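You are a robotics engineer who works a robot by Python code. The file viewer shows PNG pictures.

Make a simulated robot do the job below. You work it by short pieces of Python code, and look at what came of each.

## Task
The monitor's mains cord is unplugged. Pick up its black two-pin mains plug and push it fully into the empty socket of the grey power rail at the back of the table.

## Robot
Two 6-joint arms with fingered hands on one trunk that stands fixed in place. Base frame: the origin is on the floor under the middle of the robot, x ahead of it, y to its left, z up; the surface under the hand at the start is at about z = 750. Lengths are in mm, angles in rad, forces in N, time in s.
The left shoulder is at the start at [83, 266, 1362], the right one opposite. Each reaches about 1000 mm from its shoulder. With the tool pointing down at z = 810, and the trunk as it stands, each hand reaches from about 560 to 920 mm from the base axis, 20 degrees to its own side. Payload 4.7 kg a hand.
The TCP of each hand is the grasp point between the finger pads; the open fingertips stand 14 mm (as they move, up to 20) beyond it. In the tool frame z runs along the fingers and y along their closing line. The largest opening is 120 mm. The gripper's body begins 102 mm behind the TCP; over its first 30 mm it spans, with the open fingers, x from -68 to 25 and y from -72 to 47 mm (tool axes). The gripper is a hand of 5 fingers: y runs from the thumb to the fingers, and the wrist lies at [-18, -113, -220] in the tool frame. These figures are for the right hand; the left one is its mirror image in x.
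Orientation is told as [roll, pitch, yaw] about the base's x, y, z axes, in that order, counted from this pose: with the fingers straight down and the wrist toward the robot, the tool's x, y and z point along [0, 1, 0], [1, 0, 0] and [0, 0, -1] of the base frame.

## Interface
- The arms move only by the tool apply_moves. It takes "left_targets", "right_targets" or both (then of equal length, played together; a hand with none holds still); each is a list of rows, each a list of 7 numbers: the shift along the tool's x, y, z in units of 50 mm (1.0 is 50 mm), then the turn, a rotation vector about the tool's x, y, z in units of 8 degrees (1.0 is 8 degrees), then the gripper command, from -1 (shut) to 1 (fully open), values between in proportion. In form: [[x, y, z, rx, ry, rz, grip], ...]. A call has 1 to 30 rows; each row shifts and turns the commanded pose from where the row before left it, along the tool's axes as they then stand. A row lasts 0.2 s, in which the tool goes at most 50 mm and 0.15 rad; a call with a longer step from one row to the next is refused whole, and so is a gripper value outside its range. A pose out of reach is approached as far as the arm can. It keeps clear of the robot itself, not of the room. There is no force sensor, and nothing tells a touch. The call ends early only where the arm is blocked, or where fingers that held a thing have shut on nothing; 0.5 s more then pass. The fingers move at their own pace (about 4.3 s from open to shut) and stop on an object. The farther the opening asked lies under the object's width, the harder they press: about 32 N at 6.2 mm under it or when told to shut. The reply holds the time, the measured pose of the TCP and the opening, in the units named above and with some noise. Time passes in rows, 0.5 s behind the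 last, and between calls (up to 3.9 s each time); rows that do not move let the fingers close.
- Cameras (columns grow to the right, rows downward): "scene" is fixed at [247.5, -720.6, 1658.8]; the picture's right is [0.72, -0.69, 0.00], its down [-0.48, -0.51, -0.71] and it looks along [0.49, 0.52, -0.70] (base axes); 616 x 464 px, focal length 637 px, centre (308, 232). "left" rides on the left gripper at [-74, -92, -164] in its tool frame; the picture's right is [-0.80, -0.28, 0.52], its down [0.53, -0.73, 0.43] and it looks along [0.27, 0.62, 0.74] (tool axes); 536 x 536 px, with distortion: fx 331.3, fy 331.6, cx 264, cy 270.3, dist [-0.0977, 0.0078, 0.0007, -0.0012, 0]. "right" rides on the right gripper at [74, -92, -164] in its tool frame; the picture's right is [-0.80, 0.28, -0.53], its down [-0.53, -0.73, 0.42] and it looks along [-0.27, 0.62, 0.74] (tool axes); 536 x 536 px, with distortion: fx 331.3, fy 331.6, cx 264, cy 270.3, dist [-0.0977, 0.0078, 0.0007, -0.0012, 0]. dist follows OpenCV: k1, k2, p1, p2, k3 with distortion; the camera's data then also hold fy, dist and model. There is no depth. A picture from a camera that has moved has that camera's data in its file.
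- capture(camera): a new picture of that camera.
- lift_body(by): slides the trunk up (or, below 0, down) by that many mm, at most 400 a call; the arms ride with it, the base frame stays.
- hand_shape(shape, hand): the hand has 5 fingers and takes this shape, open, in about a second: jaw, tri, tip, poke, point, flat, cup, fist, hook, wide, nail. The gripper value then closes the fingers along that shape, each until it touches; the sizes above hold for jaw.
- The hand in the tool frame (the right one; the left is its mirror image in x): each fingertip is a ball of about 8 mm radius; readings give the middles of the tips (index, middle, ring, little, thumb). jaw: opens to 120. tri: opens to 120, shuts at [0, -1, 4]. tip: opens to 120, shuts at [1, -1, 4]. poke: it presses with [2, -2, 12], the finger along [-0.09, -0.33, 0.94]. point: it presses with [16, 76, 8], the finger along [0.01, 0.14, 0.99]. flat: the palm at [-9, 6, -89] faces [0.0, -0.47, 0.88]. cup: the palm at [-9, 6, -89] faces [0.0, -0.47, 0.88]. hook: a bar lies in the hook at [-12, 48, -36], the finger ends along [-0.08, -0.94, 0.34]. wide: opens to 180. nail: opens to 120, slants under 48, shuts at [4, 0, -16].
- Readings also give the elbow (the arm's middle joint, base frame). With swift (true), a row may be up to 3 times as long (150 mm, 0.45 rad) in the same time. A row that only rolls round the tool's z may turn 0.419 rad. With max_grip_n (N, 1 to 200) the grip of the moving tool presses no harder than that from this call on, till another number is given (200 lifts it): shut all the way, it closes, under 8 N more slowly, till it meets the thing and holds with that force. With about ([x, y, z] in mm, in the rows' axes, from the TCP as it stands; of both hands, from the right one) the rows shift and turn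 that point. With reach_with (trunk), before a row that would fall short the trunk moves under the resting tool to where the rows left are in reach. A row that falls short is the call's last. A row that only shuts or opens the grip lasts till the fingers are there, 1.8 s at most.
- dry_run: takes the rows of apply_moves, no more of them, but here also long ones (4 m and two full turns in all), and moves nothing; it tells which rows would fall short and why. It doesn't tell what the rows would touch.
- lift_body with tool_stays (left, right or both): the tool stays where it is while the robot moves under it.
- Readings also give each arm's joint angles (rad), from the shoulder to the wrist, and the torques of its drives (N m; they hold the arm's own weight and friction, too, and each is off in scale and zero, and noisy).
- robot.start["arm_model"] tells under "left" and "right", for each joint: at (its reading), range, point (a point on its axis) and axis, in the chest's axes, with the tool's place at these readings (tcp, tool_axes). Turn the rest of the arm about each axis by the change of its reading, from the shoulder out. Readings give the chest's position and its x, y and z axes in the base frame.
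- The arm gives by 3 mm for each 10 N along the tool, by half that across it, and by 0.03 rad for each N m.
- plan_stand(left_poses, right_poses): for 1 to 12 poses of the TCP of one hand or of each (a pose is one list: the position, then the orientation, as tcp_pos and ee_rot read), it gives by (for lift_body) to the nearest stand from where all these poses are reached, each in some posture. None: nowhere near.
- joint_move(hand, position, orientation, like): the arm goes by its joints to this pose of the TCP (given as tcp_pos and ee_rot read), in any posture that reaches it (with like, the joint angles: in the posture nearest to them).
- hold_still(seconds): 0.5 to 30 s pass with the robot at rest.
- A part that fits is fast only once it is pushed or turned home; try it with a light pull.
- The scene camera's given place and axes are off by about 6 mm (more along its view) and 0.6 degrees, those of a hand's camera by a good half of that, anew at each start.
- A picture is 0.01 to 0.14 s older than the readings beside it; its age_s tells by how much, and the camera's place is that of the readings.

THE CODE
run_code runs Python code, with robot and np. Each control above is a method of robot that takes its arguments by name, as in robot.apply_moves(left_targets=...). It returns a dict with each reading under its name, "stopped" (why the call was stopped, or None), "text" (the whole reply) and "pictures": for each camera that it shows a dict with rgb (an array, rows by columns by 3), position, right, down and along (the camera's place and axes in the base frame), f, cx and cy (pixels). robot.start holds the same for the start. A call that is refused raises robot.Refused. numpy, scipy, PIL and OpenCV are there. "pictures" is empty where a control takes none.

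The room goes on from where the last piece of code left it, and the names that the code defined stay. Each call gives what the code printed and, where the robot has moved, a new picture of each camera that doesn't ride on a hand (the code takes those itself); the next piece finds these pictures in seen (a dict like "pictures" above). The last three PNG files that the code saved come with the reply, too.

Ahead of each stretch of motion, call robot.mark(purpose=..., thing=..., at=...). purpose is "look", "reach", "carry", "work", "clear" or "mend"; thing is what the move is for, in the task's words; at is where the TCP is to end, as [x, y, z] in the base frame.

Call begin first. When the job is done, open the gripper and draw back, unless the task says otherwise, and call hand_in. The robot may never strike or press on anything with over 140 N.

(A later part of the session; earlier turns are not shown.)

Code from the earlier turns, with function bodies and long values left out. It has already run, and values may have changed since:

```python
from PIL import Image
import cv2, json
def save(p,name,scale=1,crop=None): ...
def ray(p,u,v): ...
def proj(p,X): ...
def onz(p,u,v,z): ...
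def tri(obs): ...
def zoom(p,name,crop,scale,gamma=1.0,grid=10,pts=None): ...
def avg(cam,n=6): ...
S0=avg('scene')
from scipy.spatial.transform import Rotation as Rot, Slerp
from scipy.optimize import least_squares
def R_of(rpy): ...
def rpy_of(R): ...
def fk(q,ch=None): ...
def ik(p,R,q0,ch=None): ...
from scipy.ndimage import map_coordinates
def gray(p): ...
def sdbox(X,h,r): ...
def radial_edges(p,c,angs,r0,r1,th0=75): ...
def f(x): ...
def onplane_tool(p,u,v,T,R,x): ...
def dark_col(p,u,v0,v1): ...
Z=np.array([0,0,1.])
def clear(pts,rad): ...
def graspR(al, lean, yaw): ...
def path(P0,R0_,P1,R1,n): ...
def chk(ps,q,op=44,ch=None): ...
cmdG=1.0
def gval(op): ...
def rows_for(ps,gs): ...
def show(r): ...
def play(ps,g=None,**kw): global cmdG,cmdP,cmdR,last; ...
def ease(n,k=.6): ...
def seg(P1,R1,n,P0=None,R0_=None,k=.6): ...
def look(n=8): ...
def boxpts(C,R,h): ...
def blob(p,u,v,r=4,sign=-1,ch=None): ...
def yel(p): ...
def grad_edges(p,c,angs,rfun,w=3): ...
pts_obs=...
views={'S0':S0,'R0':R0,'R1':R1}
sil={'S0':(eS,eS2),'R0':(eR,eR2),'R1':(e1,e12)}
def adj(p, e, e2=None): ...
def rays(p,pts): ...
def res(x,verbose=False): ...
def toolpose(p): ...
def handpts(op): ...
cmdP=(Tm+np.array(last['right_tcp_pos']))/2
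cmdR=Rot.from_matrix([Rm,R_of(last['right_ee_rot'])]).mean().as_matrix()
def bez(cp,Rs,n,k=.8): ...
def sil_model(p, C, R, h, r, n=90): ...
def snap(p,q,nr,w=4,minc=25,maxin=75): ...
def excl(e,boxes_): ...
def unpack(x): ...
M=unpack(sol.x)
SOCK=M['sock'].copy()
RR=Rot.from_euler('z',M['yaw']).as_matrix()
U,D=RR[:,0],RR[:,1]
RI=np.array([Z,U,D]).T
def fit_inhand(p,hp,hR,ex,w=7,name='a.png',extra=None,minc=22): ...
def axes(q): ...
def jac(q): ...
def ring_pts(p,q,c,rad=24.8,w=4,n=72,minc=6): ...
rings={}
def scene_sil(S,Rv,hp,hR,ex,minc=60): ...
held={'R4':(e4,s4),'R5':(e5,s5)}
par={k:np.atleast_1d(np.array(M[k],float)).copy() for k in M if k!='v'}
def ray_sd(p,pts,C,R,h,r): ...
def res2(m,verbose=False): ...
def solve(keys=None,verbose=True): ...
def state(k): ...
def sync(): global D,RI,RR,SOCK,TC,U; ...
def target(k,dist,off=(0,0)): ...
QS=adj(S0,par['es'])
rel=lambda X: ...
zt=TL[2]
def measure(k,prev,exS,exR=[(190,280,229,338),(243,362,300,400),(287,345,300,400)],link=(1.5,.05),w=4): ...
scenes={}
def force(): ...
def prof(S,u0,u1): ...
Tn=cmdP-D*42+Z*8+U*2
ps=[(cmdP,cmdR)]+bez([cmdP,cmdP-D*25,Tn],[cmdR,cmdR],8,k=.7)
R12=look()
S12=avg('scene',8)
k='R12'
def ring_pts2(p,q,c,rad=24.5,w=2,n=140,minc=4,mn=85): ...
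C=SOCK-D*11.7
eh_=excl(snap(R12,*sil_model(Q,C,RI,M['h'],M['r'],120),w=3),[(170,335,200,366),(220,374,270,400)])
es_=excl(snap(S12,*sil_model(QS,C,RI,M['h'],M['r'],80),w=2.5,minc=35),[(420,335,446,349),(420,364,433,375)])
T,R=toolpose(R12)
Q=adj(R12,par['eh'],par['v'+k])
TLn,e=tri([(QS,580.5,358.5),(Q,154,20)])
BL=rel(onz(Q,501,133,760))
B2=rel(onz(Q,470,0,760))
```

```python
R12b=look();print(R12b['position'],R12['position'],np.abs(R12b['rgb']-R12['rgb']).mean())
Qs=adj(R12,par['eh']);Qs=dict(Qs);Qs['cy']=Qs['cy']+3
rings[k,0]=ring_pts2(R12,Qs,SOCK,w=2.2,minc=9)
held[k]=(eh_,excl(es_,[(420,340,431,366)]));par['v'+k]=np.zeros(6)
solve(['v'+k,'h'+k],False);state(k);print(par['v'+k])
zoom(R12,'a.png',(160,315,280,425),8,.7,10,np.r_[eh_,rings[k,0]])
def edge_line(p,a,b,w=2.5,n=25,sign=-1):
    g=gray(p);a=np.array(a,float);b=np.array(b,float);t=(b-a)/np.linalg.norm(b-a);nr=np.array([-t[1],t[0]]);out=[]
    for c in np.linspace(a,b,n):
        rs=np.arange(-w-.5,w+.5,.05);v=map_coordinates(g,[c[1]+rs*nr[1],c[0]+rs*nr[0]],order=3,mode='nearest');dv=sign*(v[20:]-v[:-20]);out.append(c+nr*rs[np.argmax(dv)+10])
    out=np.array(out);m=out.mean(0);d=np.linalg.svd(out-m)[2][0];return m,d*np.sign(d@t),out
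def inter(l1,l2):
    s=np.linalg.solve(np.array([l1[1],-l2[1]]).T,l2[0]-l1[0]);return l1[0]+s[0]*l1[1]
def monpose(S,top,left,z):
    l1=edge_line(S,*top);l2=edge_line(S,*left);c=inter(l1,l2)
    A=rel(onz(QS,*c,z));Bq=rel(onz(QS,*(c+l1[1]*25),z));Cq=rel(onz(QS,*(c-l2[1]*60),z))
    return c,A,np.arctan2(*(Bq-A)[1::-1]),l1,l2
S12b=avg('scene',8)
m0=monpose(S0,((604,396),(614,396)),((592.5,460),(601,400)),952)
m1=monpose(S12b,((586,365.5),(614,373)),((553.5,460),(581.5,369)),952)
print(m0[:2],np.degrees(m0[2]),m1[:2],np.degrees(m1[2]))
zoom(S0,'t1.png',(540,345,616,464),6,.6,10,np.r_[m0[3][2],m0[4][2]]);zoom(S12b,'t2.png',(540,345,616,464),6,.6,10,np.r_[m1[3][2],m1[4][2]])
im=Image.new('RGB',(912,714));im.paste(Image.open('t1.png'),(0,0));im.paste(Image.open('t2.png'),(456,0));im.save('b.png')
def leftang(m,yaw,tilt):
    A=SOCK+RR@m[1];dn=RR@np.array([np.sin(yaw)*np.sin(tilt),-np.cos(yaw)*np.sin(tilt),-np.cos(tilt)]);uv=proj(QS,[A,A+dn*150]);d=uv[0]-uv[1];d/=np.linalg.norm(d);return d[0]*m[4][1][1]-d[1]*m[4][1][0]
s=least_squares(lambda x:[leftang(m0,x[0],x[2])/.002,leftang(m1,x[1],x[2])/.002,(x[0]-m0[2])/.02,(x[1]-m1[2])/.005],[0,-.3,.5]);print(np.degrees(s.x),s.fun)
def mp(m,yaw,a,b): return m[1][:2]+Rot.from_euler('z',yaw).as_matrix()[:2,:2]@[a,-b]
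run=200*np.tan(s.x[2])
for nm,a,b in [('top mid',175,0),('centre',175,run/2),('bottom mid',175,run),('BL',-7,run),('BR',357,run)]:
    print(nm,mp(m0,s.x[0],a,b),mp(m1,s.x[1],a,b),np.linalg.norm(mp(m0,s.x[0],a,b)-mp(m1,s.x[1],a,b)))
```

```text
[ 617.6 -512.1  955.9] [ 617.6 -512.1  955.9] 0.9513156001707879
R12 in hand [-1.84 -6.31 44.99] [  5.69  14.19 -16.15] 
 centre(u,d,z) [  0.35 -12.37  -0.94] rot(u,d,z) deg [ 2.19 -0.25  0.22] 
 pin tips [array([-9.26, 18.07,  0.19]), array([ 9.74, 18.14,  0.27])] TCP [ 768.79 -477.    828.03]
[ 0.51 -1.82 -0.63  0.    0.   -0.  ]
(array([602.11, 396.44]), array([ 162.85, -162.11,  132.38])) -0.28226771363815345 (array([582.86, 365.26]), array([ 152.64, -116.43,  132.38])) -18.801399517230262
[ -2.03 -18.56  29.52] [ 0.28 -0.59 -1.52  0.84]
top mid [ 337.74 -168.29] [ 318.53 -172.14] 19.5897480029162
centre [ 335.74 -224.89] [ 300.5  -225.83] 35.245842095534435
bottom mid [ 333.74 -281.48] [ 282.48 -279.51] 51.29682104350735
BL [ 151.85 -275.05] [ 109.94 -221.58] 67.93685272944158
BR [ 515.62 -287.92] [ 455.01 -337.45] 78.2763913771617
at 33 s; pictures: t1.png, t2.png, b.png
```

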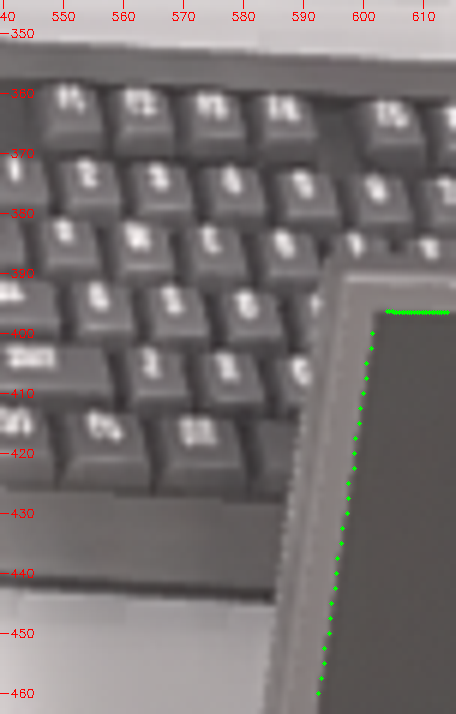

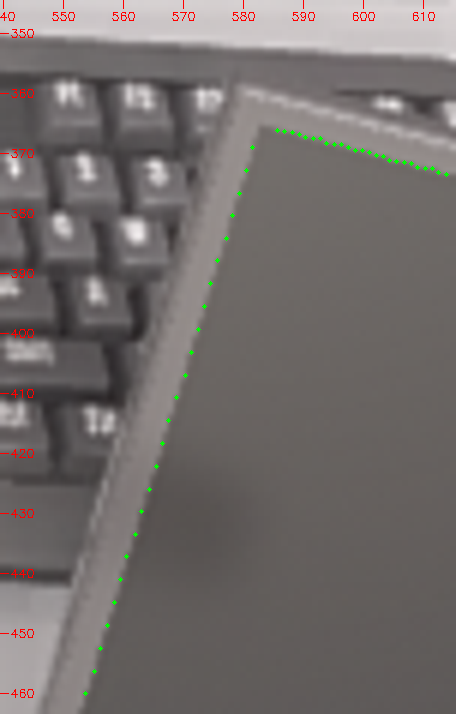

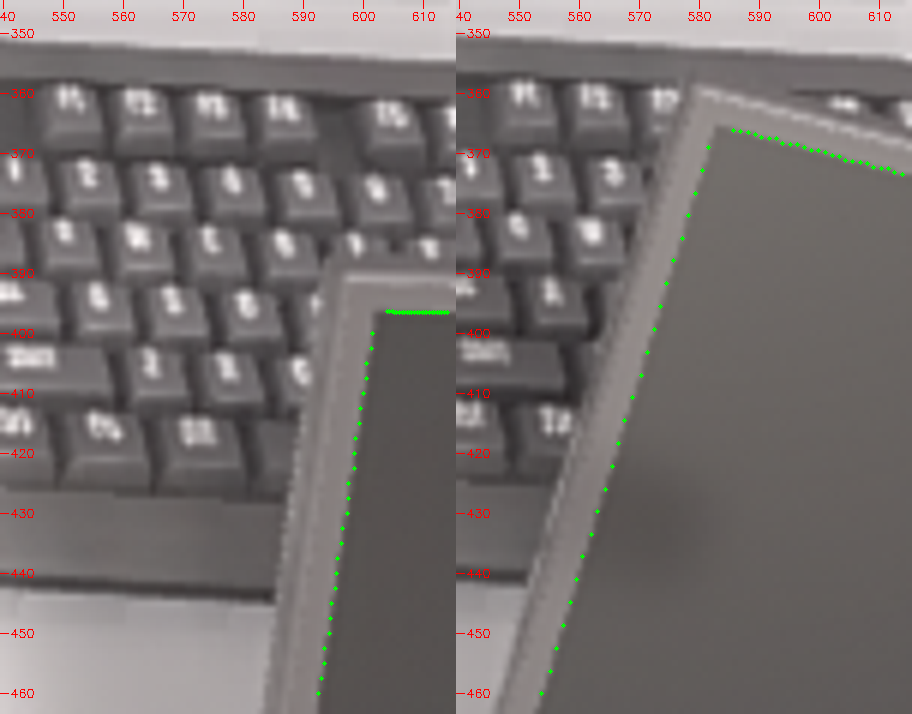

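```python
T12,Rt12=toolpose(adj(R12,par['vR12']))
tip=T12+Rt12@np.array([.5,-.5,4]);print(rel(tip))
Pc=cmdP+(SOCK-D*32+Z*2-tip)   # command at first touch
Pe=Pc+D*17-U*3.5+Z*1.5
robot.mark(purpose='work',thing='black two-pin mains plug, press home',at=[float(v) for v in Pc])
ps=seg(Pc-D*6,cmdR,8,k=.3);ps+=seg(Pc,cmdR,2,P0=Pc-D*6,k=0)+seg(Pe,cmdR,5,P0=Pc,k=.4)
r=play(ps,gval(2));force()
```

```text
[  2.74 -52.75   8.19]
t 36.6 stopped None
  right_tcp_pos [786.3, -460.4, 819.5]
  right_ee_rot [1.352, 0.276, -0.952]
  right_grip_width 0.3
  right_shape tip
  right_fingertips [[5.1, -9.2, -1.3], [-9.6, -2.5, -70.6], [-29.5, -6.9, -76.4], [-44.3, -7.0, -84.4], [-8.2, 5.2, -3.7]]
  right_joint angles [0.339, 0.428, 0.0, 0.902, 1.728, -0.194, 0.314]
  right_joint torques [28.64, -5.43, -1.29, 12.96, 0.17, -4.75, -0.76]
  right_elbow [247.0, -434.5, 1003.8]
  chest position [4.9, -5.9, 1357.7]
  err pos [ -3.29 -15.33  -3.51] rot deg [ 0.27 -0.04 -0.76]
force by hand (u,d,z) [-6.33 19.36 -1.46] [ 0.32 -0.53 -0.71  0.38 -0.1   0.65]
at 37 s; pictures: scene
```

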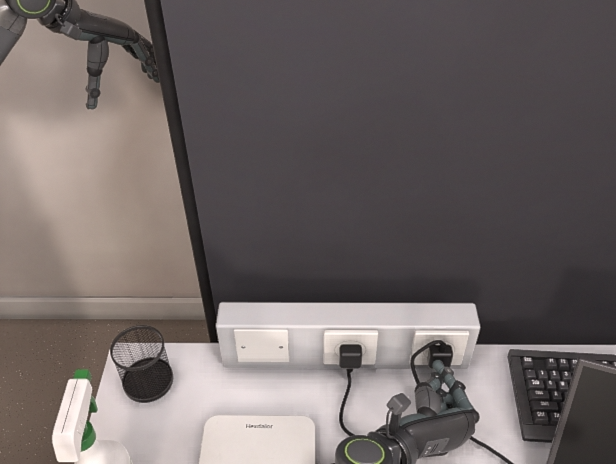

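```python
R13=look();S13=avg('scene',8)
zoom(S13,'b.png',(395,315,475,395),11,.65,10);zoom(R13,'c.png',(0,0,536,536),2,0.6,50)
def depth(S): print(gray(S)[351:359,435:447].mean(1).round().astype(int),gray(S)[342:349,447:449].mean(1).round(),gray(S)[366:372,435:446].mean(1).round())
for S in(scenes['R11'],S12,S13): depth(S)
```

```text
[ 28  28  36  78 103  68  40  39] [145. 160. 164.  94.  34.  33.  36.] [43. 39. 40. 65. 63. 65.]
[ 29  28  30  66 115  80  48  40] [147. 159. 163. 119.  43.  30.  36.] [ 49.  45.  47.  80. 103. 104.]
[ 28  33  71 112  76  41  28  27] [150. 166. 118.  43.  30.  36.  36.] [ 97. 101.  95.  88.  82.  75.]
at 37 s; pictures: b.png, c.png
```

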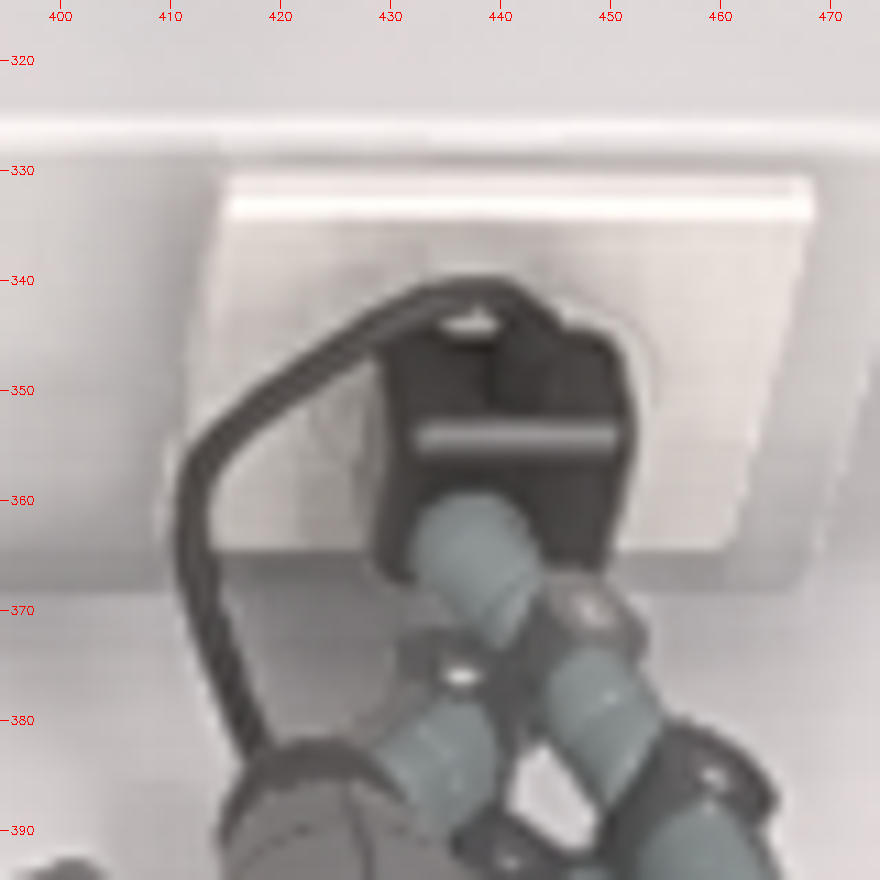

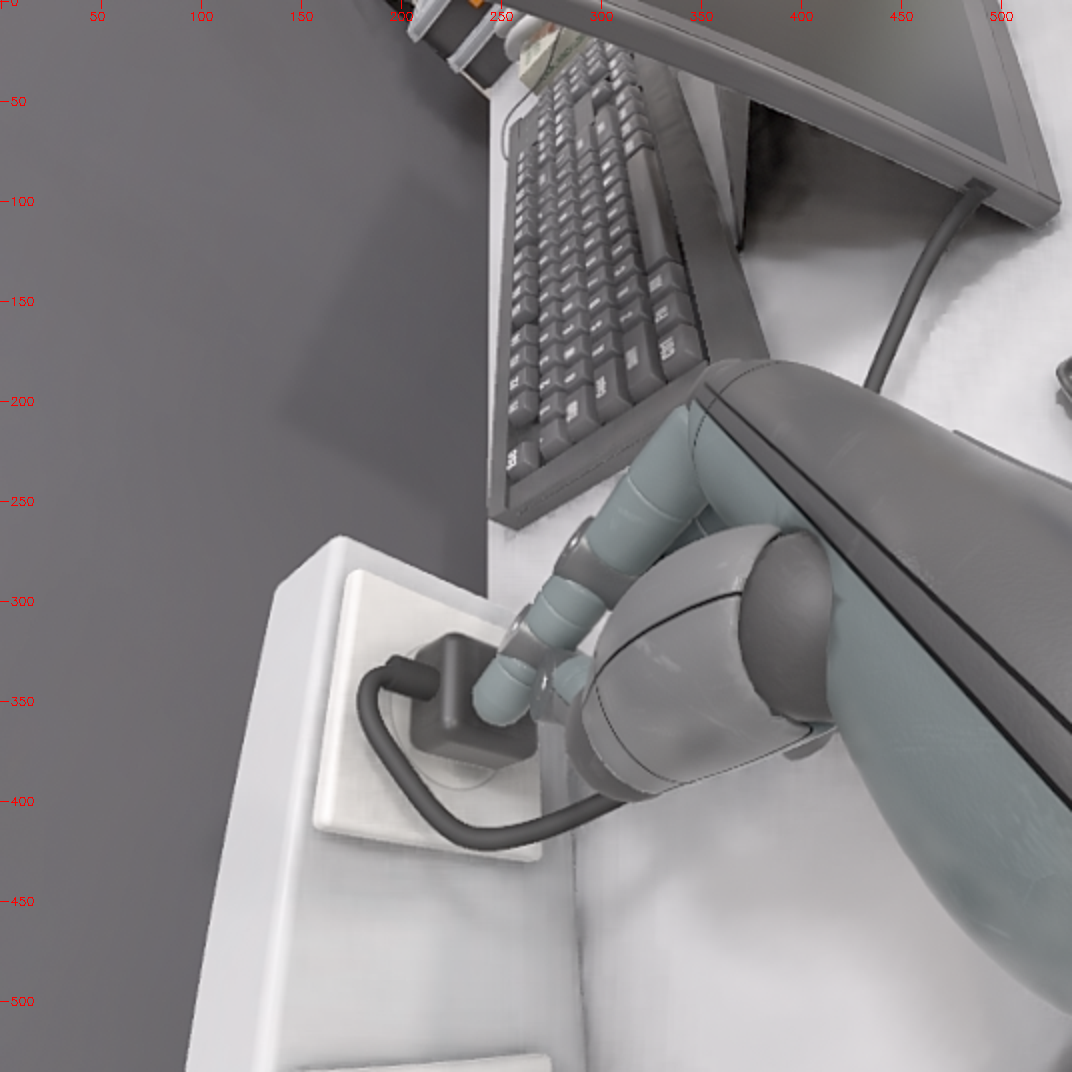

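```python
yaw0,yaw1,tilt=s.x
def monitor_state(S,guess):
    c=np.array(guess,float)
    l1=edge_line(S,c+[4,1],(614,c[1]+(614-c[0])*.24));l2=edge_line(S,(c[0]-(460-c[1])*.3,460),c+[-1.3,4],w=3.5)
    c=inter(l1,l2);A=rel(onz(QS,*c,952));Bq=rel(onz(QS,*(c+l1[1]*25),952));m=(c,A,np.arctan2(*(Bq-A)[1::-1]),l1,l2)
    y=least_squares(lambda x:[leftang(m,x[0],tilt)/.002,(x[0]-m[2])/.005],[-.3]).x[0]
    print('corner px',c,'turn',np.degrees(y-yaw0).round(1),{nm:(mp(m,y,a,b)-mp(m0,yaw0,a,b)).round(1) for nm,a,b in [('centre',175,run/2),('bottom mid',175,run),('BL',-7,run)]})
    return m,y
m2,y2=monitor_state(S13,(582.9,365.3))
nrm=RR@[np.cos(y2),np.sin(y2),0];bk=np.cross(Z,nrm)
Q12=adj(R12,par['eh'],par['vR12']);Q13=adj(R13,par['eh'],par['vR12'])
# left edge of the monitor, front arris: scene and hand camera
eSl=np.linspace((578.5,360),(546,463),200)
E=[]
for uv in [(200,20),(300,58),(400,96)]:
    best=min((tri([(Q12,*uv),(QS,*c)]) for c in eSl),key=lambda t:t[1][0]);print(rel(best[0]),best[1],(best[0]-SOCK-RR@m2[1])@nrm)
Ctop=SOCK+RR@m2[1]-nrm*8
zc=SOCK[2]+50;Ec=Ctop-bk*((952-zc)*np.tan(tilt)-7)-Z*(952-zc);print('edge',rel(Ec),(onz(Q12,501,133,757)-Ctop)@nrm)
p,r_=handpts(120);pj=(p@cmdR.T)@nrm+r_;print(pj[:24].round(),pj[24:].max())
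Tt=Ec-cmdR@np.array([6,58,-30])-nrm*10;print(rel(Tt),(Tt-Ec)@nrm+pj.max())
Tpp=Tt-nrm*14
ps=bez([cmdP,Pc-D*30,Pc-D*50+Z*45,Tpp-nrm*25,Tpp],[cmdR,cmdR],20,k=.5)
q=chk(ps[3::2]+[(Tt+nrm*18,cmdR)],np.array(last['right_joint angles']),100)
d=robot.dry_run(right_targets=rows_for(ps,[1]*20));print(d['text'])
```

```text
corner px [582.85 365.24] turn -16.5 {'centre': array([-35.2,  -0.9]), 'bottom mid': array([-51.2,   2. ]), 'BL': array([-41.9,  53.5])}
[ 141.39 -125.89  116.81] [0.1, 0.1] -7.644476354242403
[ 132.36 -152.46   61.72] [0.0, 0.0] -7.7485169170293435
[ 121.12 -183.71    4.17] [0.1, 0.1] -8.46072866946377
edge [ 132.44 -151.44   50.  ] 3.5165206775994005
[70. 70. 70. 71. 71. 72. 72. 73. 73. 73. 73. 73. 74. 74. 74. 74. 74. 74. 73. 73. 73. 72. 72. 72.] 64.65905799560255
[  68.73 -111.57   53.6 ] 0.9322780121689931
[ 774. -464.  827.] [ 0.31  0.45  0.    0.94  1.67 -0.21  0.39] 0.0 elb [ 238. -443. 1002.] wr [ 538. -512.  888.] table 19.4
[ 765. -475.  834.] [ 0.29  0.47  0.    0.98  1.6  -0.22  0.48] 0.0 elb [ 228. -453. 1003.] wr [ 529. -523.  895.] table 26.6
[ 759. -487.  844.] [ 0.27  0.5   0.    1.02  1.54 -0.23  0.57] 0.0 elb [ 219. -464. 1005.] wr [ 523. -535.  905.] table 36.4
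[ 756. -500.  855.] [ 0.26  0.52  0.    1.05  1.51 -0.25  0.62] 0.0 elb [ 215. -474. 1009.] wr [ 520. -548.  915.] table 46.9
[ 757. -513.  863.] [ 0.26  0.55  0.    1.05  1.52 -0.26  0.63] 0.0 elb [ 216. -483. 1015.] wr [ 521. -560.  924.] table 55.6
[ 760. -525.  869.] [ 0.28  0.57  0.    1.02  1.58 -0.27  0.59] 0.0 elb [ 220. -490. 1021.] wr [ 524. -573.  930.] table 61.3
[ 764. -536.  872.] [ 0.29  0.58  0.    0.99  1.66 -0.28  0.52] 0.0 elb [ 227. -494. 1027.] wr [ 528. -583.  933.] mon 51.2
[ 768. -544.  873.] [ 0.31  0.59  0.    0.95  1.73 -0.3   0.45] 0.0 elb [ 234. -496. 1032.] wr [ 532. -592.  934.] mon 42.5
[ 770. -550.  873.] [ 0.33  0.6   0.    0.92  1.78 -0.31  0.39] 0.0 elb [ 239. -498. 1035.] wr [ 534. -598.  934.] mon 36.3
[ 785. -579.  873.] [ 0.41  0.62  0.    0.73  2.04 -0.37  0.12] 0.0 elb [ 271. -501. 1056.] wr [ 549. -626.  934.] mon 5.7
every row is in reach
right fingertips at the last pose, as now bent (base frame): [[767.0, -544.0, 882.0], [713.0, -591.0, 880.0], [699.0, -590.0, 864.0], [689.0, -594.0, 853.0], [769.0, -557.0, 866.0]]
at 37 s; pictures: scene
```

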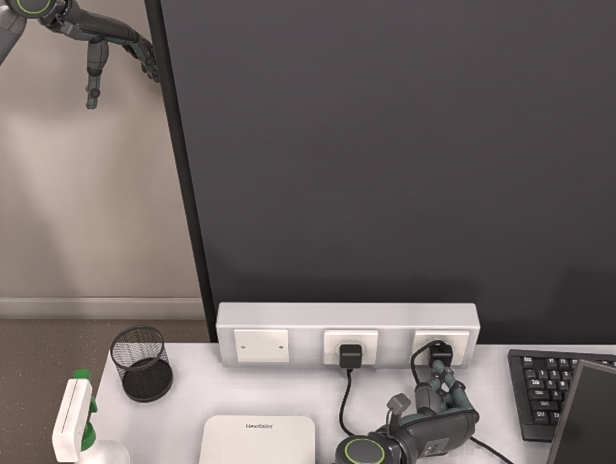

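```python
robot.mark(purpose='mend',thing='monitor, dragged by its cord',at=[float(v) for v in Tpp])
r=play(ps,[cmdG,cmdG]+[1.0]*18)
```

```text
t 42.0 stopped None
  right_tcp_pos [771.5, -550.9, 873.9]
  right_ee_rot [1.356, 0.275, -0.938]
  right_grip_width 107.9
  right_shape tip
  right_fingertips [[-0.6, 67.0, 3.4], [-10.0, -4.8, -56.4], [-30.0, -7.9, -65.6], [-43.0, -10.4, -72.7], [0.3, -69.1, 2.0]]
  right_joint angles [0.316, 0.6, 0.0, 0.935, 1.782, -0.302, 0.405]
  right_joint torques [17.82, 16.97, -1.37, 6.47, 0.46, 0.59, -0.16]
  right_elbow [234.5, -501.8, 1036.7]
  chest position [6.4, -1.6, 1358.7]
  err pos [ 1.   -1.01  0.68] rot deg [ 0.36 -0.25 -0.02]
at 42 s; pictures: scene
```

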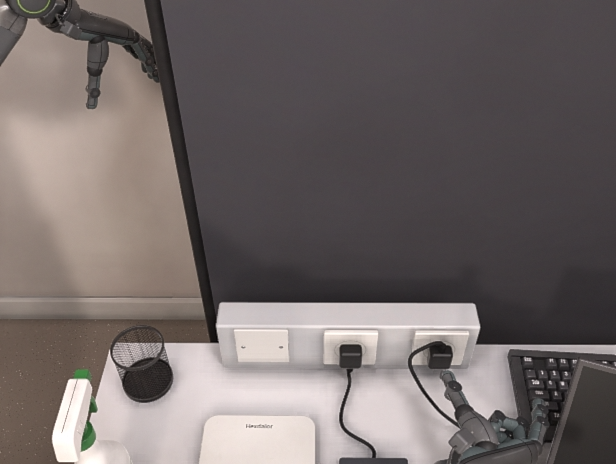

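```python
R14=look();S14=avg('scene',8)
zoom(S14,'b.png',(395,315,616,464),5,.65,20);zoom(R14,'c.png',(0,0,536,536),2,0.6,50)
for S in(S12,S13,S14): depth(S)
m3,y3=monitor_state(S14,(582.9,365.3))
```

```text
[ 29  28  30  66 115  80  48  40] [147. 159. 163. 119.  43.  30.  36.] [ 49.  45.  47.  80. 103. 104.]
[ 28  33  71 112  76  41  28  27] [150. 166. 118.  43.  30.  36.  36.] [ 97. 101.  95.  88.  82.  75.]
[28 27 38 80 92 61 42 46] [131. 144. 149.  78.  27.  30.  33.] [ 50.  45.  53. 104. 101.  92.]
corner px [582.78 365.2 ] turn -16.6 {'centre': array([-35.4,  -0.9]), 'bottom mid': array([-51.4,   2. ]), 'BL': array([-42. ,  53.6])}
at 45 s; pictures: b.png, c.png
```

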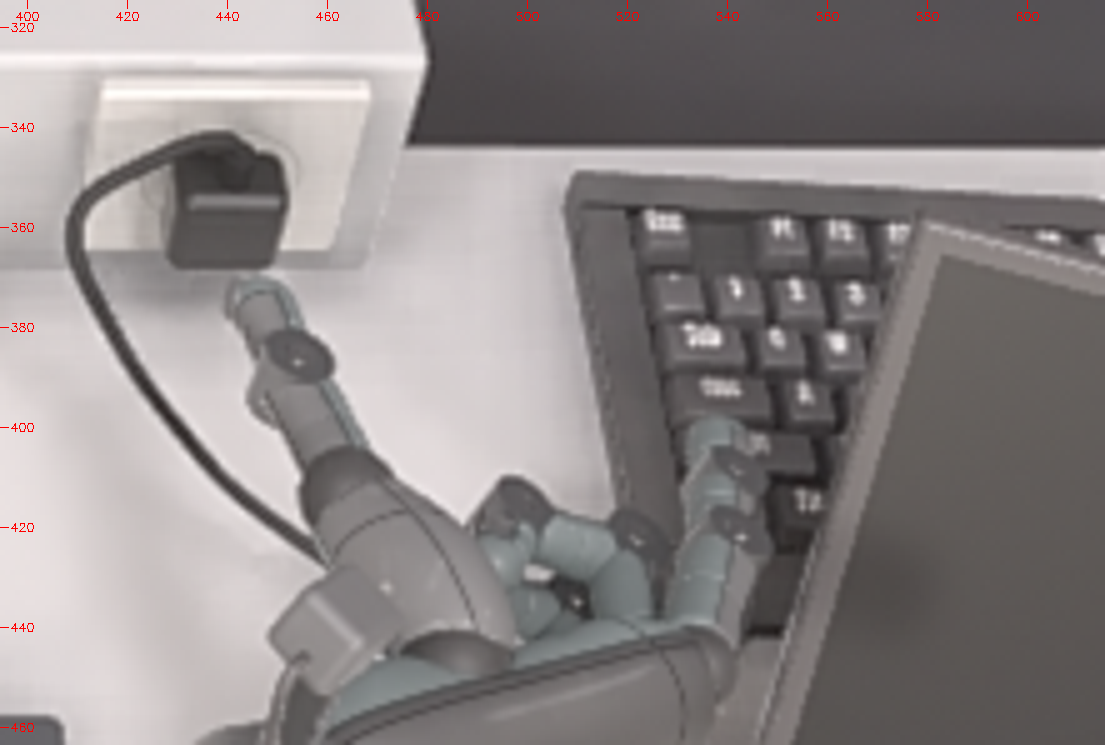

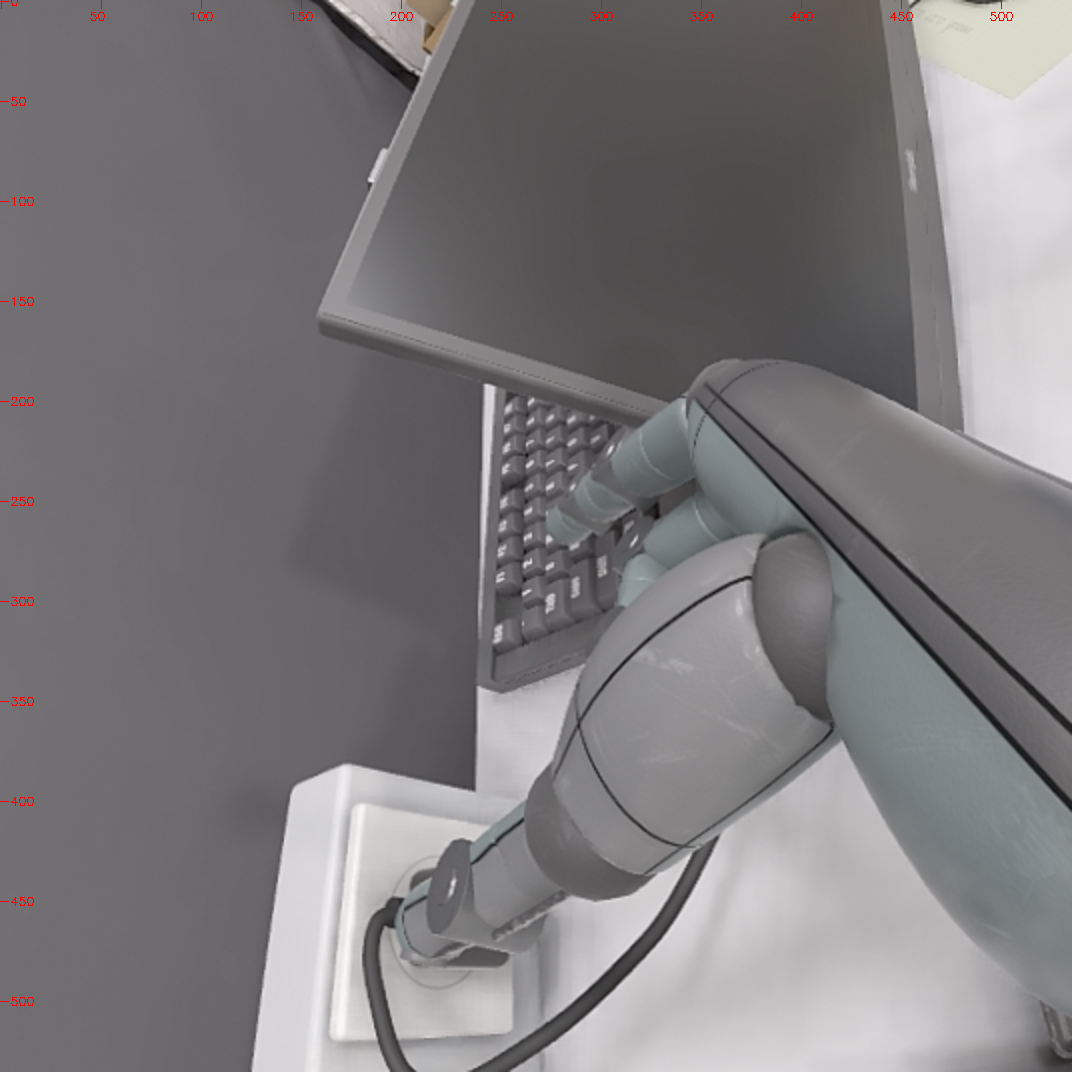

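```python
Tn=cmdP+nrm*30
robot.mark(purpose='mend',thing='monitor, dragged by its cord',at=[float(v) for v in Tn])
r=play(seg(Tn,cmdR,10,k=.6),1.0)
```

```text
t 47.7 stopped None
  right_tcp_pos [784.5, -575.4, 873.2]
  right_ee_rot [1.353, 0.274, -0.94]
  right_grip_width 110.4
  right_shape tip
  right_fingertips [[1.3, 64.4, 5.1], [-10.0, -4.8, -56.4], [-30.0, -7.9, -65.6], [-43.0, -10.4, -72.7], [0.3, -69.1, 2.0]]
  right_joint angles [0.393, 0.62, 0.0, 0.766, 2.019, -0.361, 0.154]
  right_joint torques [20.61, 20.9, -1.21, 4.66, 0.8, 1.59, -0.03]
  right_elbow [263.9, -498.9, 1052.1]
  chest position [4.8, -1.9, 1358.1]
  err pos [ 0.65  1.35 -0.02] rot deg [ 0.21 -0.15 -0.09]
at 48 s; pictures: scene
```

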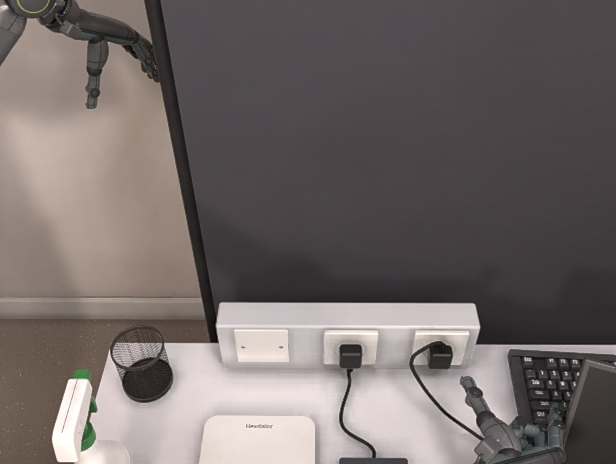

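```python
R15=look();S15=avg('scene',8)
zoom(S15,'b.png',(395,315,616,464),5,.65,20);zoom(R15,'c.png',(0,0,536,536),2,0.6,50)
for S in(S14,S15): depth(S)
def find_corner(S):
    g=gray(S).astype('float32');t=gray(S14)[357:380,575:595].astype('float32');m=cv2.matchTemplate(g[340:420,560:616],t,cv2.TM_CCOEFF_NORMED);j,i=np.unravel_index(m.argmax(),m.shape);print(m.max());return (582.8+560+i-575,365.2+340+j-357)
m4,y4=monitor_state(S15,find_corner(S15))
```

```text
[28 27 38 80 92 61 42 46] [131. 144. 149.  78.  27.  30.  33.] [ 50.  45.  53. 104. 101.  92.]
[27 26 38 80 92 61 41 44] [138. 153. 158.  83.  28.  31.  34.] [ 49.  44.  52. 103. 110. 111.]
0.8039761
corner px [593.57 367.76] turn -16.3 {'centre': array([-22.1,  -4. ]), 'bottom mid': array([-37.9,  -1.2]), 'BL': array([-28.8,  49.6])}
at 48 s; pictures: b.png, c.png
```

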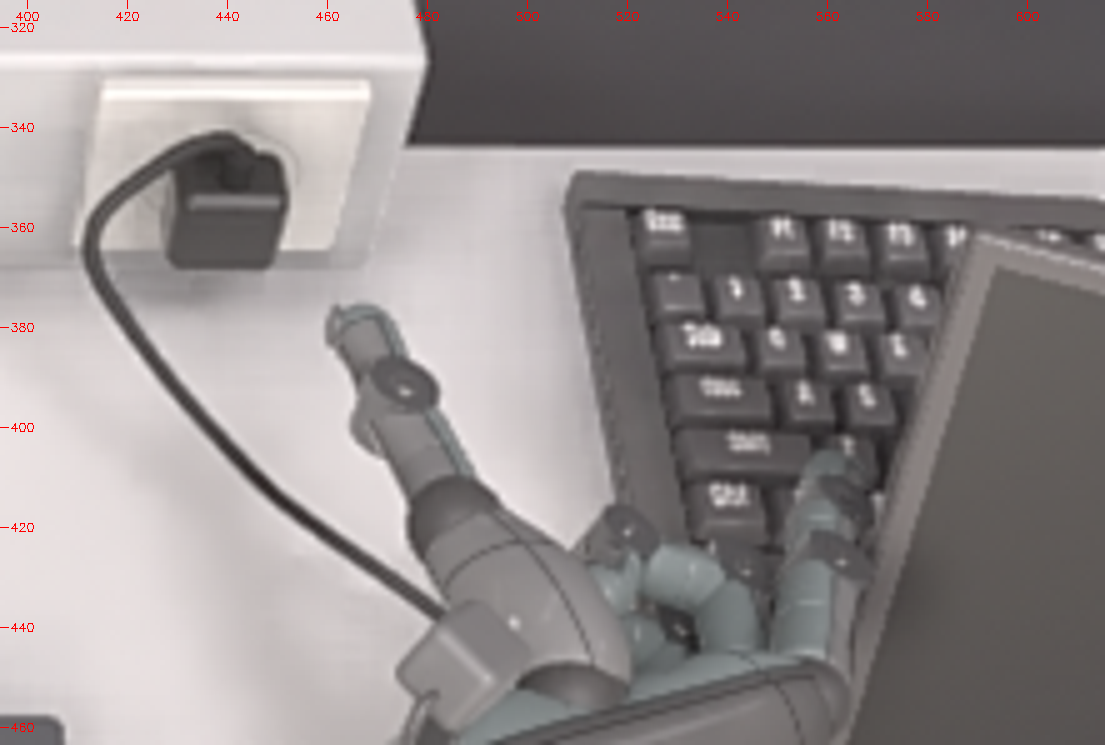

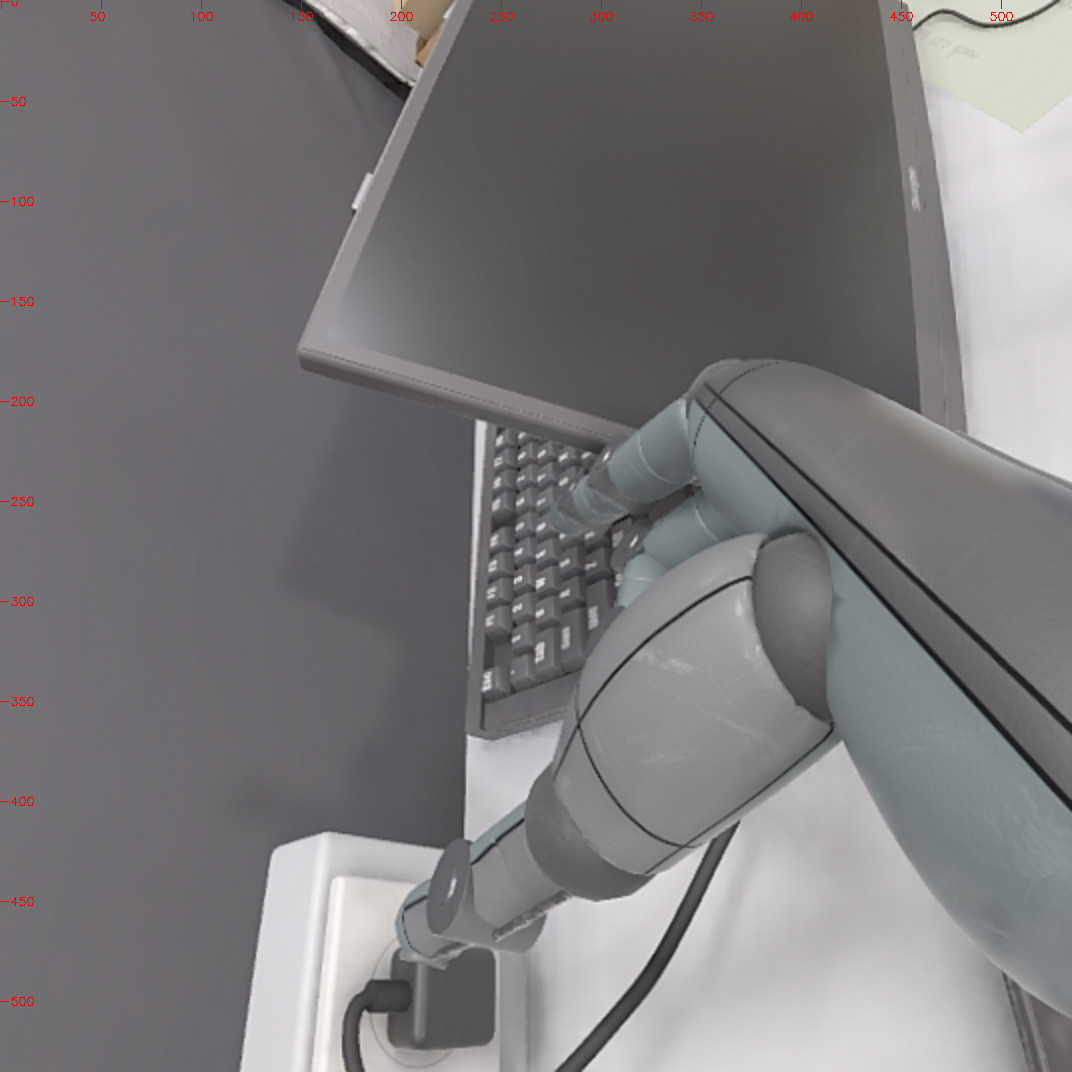

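```python
Tn=SOCK+RR@[10,-135,140]
Rn=Rot.from_rotvec(-U*np.radians(8)).as_matrix()@cmdR
ps=bez([cmdP,cmdP-nrm*55+Z*8,Tn],[cmdR,cmdR,Rn],10,k=.7)
q=chk(ps,np.array(last['right_joint angles']),120)
d=robot.dry_run(right_targets=rows_for(ps,[1]*10));assert 'every row is in reach' in d['text']
robot.mark(purpose='clear',thing='monitor and plug',at=[float(v) for v in Tn])
r=play(ps,1.0)
```

```text
[ 782. -572.  874.] [ 0.39  0.62  0.    0.78  1.98 -0.36  0.19] 0.0 elb [ 263. -501. 1051.] wr [ 545. -620.  935.] mon 3.6
[ 777. -565.  876.] [ 0.36  0.61  0.    0.84  1.89 -0.33  0.28] 0.0 elb [ 253. -502. 1045.] wr [ 541. -613.  937.] mon 11.7
[ 771. -557.  881.] [ 0.33  0.61  0.    0.92  1.77 -0.31  0.42] 0.0 elb [ 240. -503. 1039.] wr [ 535. -605.  941.] mon 21.9
[ 764. -549.  888.] [ 0.29  0.61  0.    1.01  1.61 -0.3   0.6 ] 0.0 elb [ 225. -505. 1034.] wr [ 528. -597.  949.] mon 32.8
[ 755. -542.  899.] [ 0.25  0.62  0.    1.1   1.43 -0.3   0.79] 0.0 elb [ 210. -510. 1031.] wr [ 519. -590.  959.] mon 43.1
[ 746. -538.  912.] [ 0.22  0.64  0.    1.22  1.13 -0.33  1.1 ] 0.0 elb [ 195. -518. 1031.] wr [ 512. -584.  980.] mon 52.3
[ 737. -536.  927.] [ 0.19  0.67  0.    1.31  0.94 -0.39  1.3 ] 0.0 elb [ 182. -527. 1035.] wr [ 504. -580. 1002.] mon 60.0
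[ 729. -536.  941.] [ 0.17  0.69  0.    1.39  0.83 -0.44  1.43] 0.0 elb [ 173. -537. 1040.] wr [ 498. -578. 1022.] mon 65.9
[ 722. -537.  952.] [ 0.16  0.72  0.    1.45  0.77 -0.48  1.5 ] 0.0 elb [ 167. -545. 1045.] wr [ 493. -578. 1038.] mon 69.8
[ 719. -537.  960.] [ 0.15  0.73  0.    1.48  0.75 -0.51  1.54] 0.0 elb [ 163. -550. 1048.] wr [ 490. -578. 1048.] mon 71.9
t 51.0 stopped None
  right_tcp_pos [718.3, -539.1, 961.8]
  right_ee_rot [1.209, 0.254, -0.974]
  right_grip_width 113.4
  right_shape tip
  right_fingertips [[-0.3, 66.4, 4.2], [-10.0, -4.8, -56.4], [-30.0, -7.9, -65.6], [-43.0, -10.4, -72.7], [0.3, -69.1, 2.0]]
  right_joint angles [0.138, 0.742, 0.0, 1.494, 0.75, -0.51, 1.55]
  right_joint torques [14.07, 18.09, -1.27, 5.76, 0.06, 1.76, -0.19]
  right_elbow [157.0, -552.6, 1054.4]
  chest position [6.2, -1.3, 1357.6]
  err pos [-0.35 -1.65  2.18] rot deg [0.35 0.05 0.1 ]
at 51 s; pictures: scene
```

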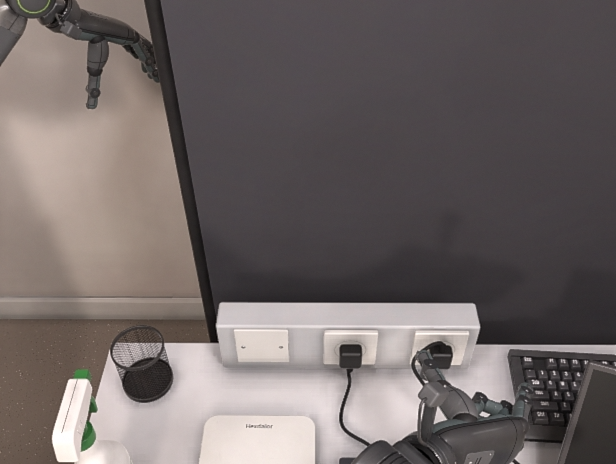

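```python
R16=look();S16=avg('scene',8)
for S in(S14,S15,S16): depth(S)
print('nb',gray(S16)[351:359,345:357].mean(1).round())
m5,y5=monitor_state(S16,find_corner(S16))
es_=excl(snap(S16,*sil_model(QS,SOCK-D*11.7,RI,M['h'],M['r'],80),w=2.5,minc=35),[(420,335,446,349)])
en_=excl(snap(S16,*sil_model(QS,SOCK-D*11.7-U*M['sp'],RI,M['h'],M['r'],80),w=2.5,minc=35),[(344,364,355,372)])
for e,u0 in((es_,0),(en_,-M['sp'])):
    f=least_squares(lambda x:ray_sd(QS,e,SOCK+U*(x[0]+u0)+D*x[1],RI,M['h'],M['r'])-par['bias'][0],[0,-12],loss='soft_l1');print('u,d',f.x,f.fun.std())
zoom(S16,'b.png',(310,315,616,464),3,.65,20);zoom(R16,'c.png',(0,0,536,536),2,0.6,50)
```

```text
[28 27 38 80 92 61 42 46] [131. 144. 149.  78.  27.  30.  33.] [ 50.  45.  53. 104. 101.  92.]
[27 26 38 80 92 61 41 44] [138. 153. 158.  83.  28.  31.  34.] [ 49.  44.  52. 103. 110. 111.]
[ 29  28  40  86 102  70  47  48] [136. 150. 155.  83.  29.  32.  34.] [ 54.  54.  64. 104. 110. 108.]
nb [39. 44. 74. 89. 71. 49. 46. 49.]
0.71854043
corner px [592.87 368.98] turn -15.2 {'centre': array([-21.5,  -3. ]), 'bottom mid': array([-36.3,  -0.5]), 'BL': array([-28.2,  46.9])}
u,d [  0.   -12.21] 0.3662658556276762
u,d [ -0.03 -11.46] 0.1435569333754877
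at 54 s; pictures: b.png, c.png
```

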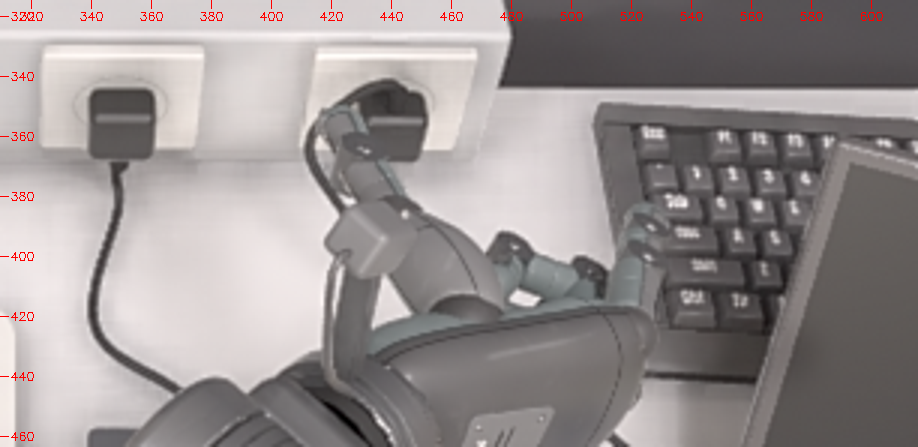

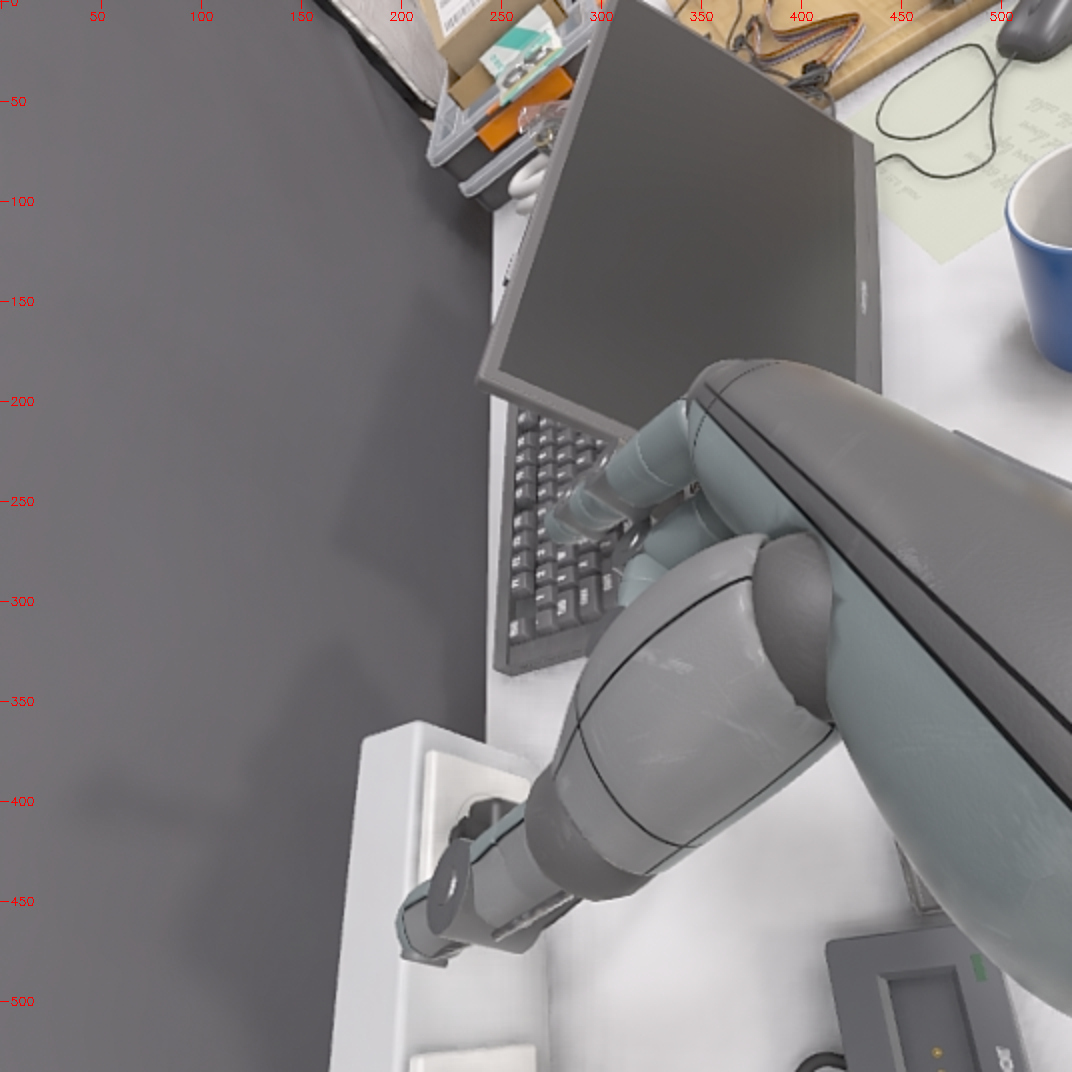

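```python
k='R15';views[k]=R15;pts_obs[k]={};sil[k]=(None,None);par['v'+k]=np.zeros(6)
Q=adj(R15,par['eh']);C=SOCK-D*11.7
eh_=excl(snap(R15,*sil_model(Q,C,RI,M['h'],M['r'],120),w=4),[(185,440,260,486),(180,488,200,507)])
es_=excl(snap(S15,*sil_model(QS,C,RI,M['h'],M['r'],80),w=2.5,minc=35),[(420,335,446,349)])
rings[k,0]=ring_pts2(R15,Q,SOCK,w=3.5,minc=9)
T,R=toolpose(R15);held[k]=(eh_,es_);par['h'+k]=np.r_[R.T@(C-T),Rot.from_matrix(R.T@RI).as_rotvec()]
solve(['v'+k,'h'+k],False);state(k)
f=least_squares(lambda x:ray_sd(QS,es_,SOCK+U*x[0]+D*x[1],RI,M['h'],M['r'])-par['bias'][0],[0,-12],loss='soft_l1');print('scene only u,d',f.x,f.fun.std())
zoom(R15,'a.png',(150,430,280,536),7,.7,10,np.r_[eh_,rings[k,0]]);zoom(S15,'b.png',(315,320,475,385),6,.7,20)
```

```text
R15 in hand [-56.87 -79.8  103.66] [  4.32  12.65 -15.86] 
 centre(u,d,z) [  0.14 -11.8   -0.81] rot(u,d,z) deg [ 0.65  0.11 -1.12] 
 pin tips [array([-8.76, 18.87, -0.45]), array([10.23, 18.5 , -0.48])] TCP [ 784.78 -574.88  872.28]
scene only u,d [  0.15 -12.3 ] 0.48435720883011396
at 54 s; pictures: a.png, b.png
```

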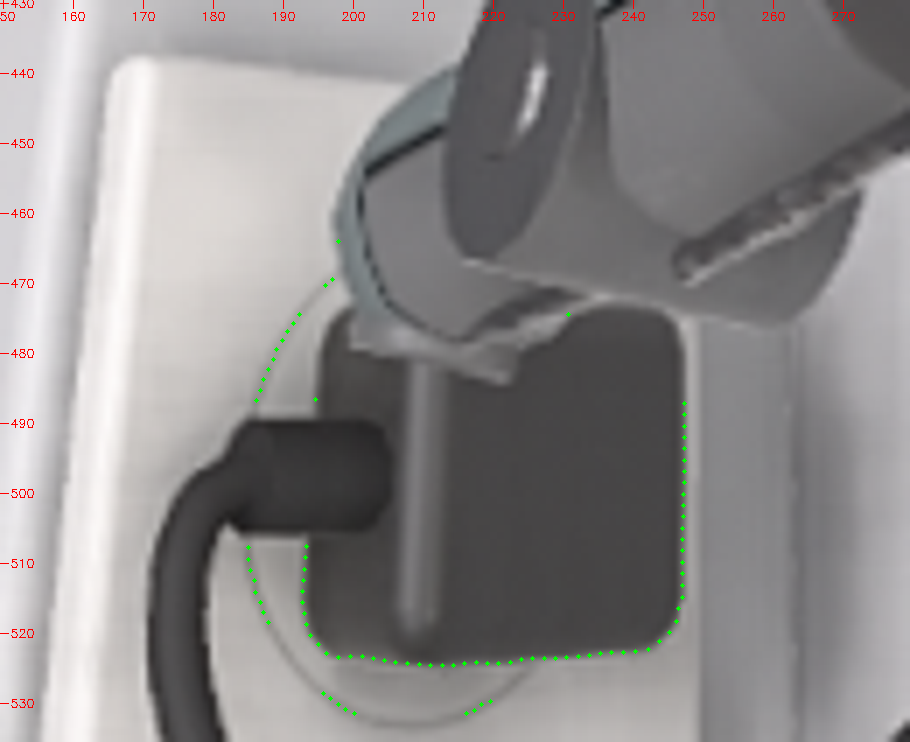

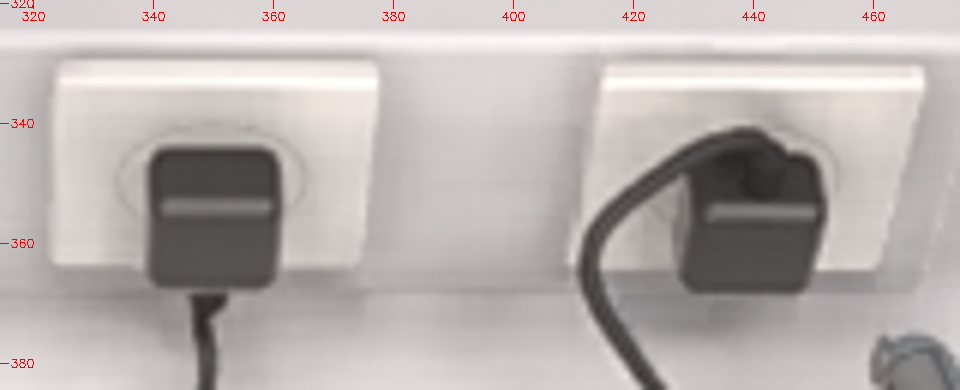

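Request:
hand_in()

```text
Handed in.
```

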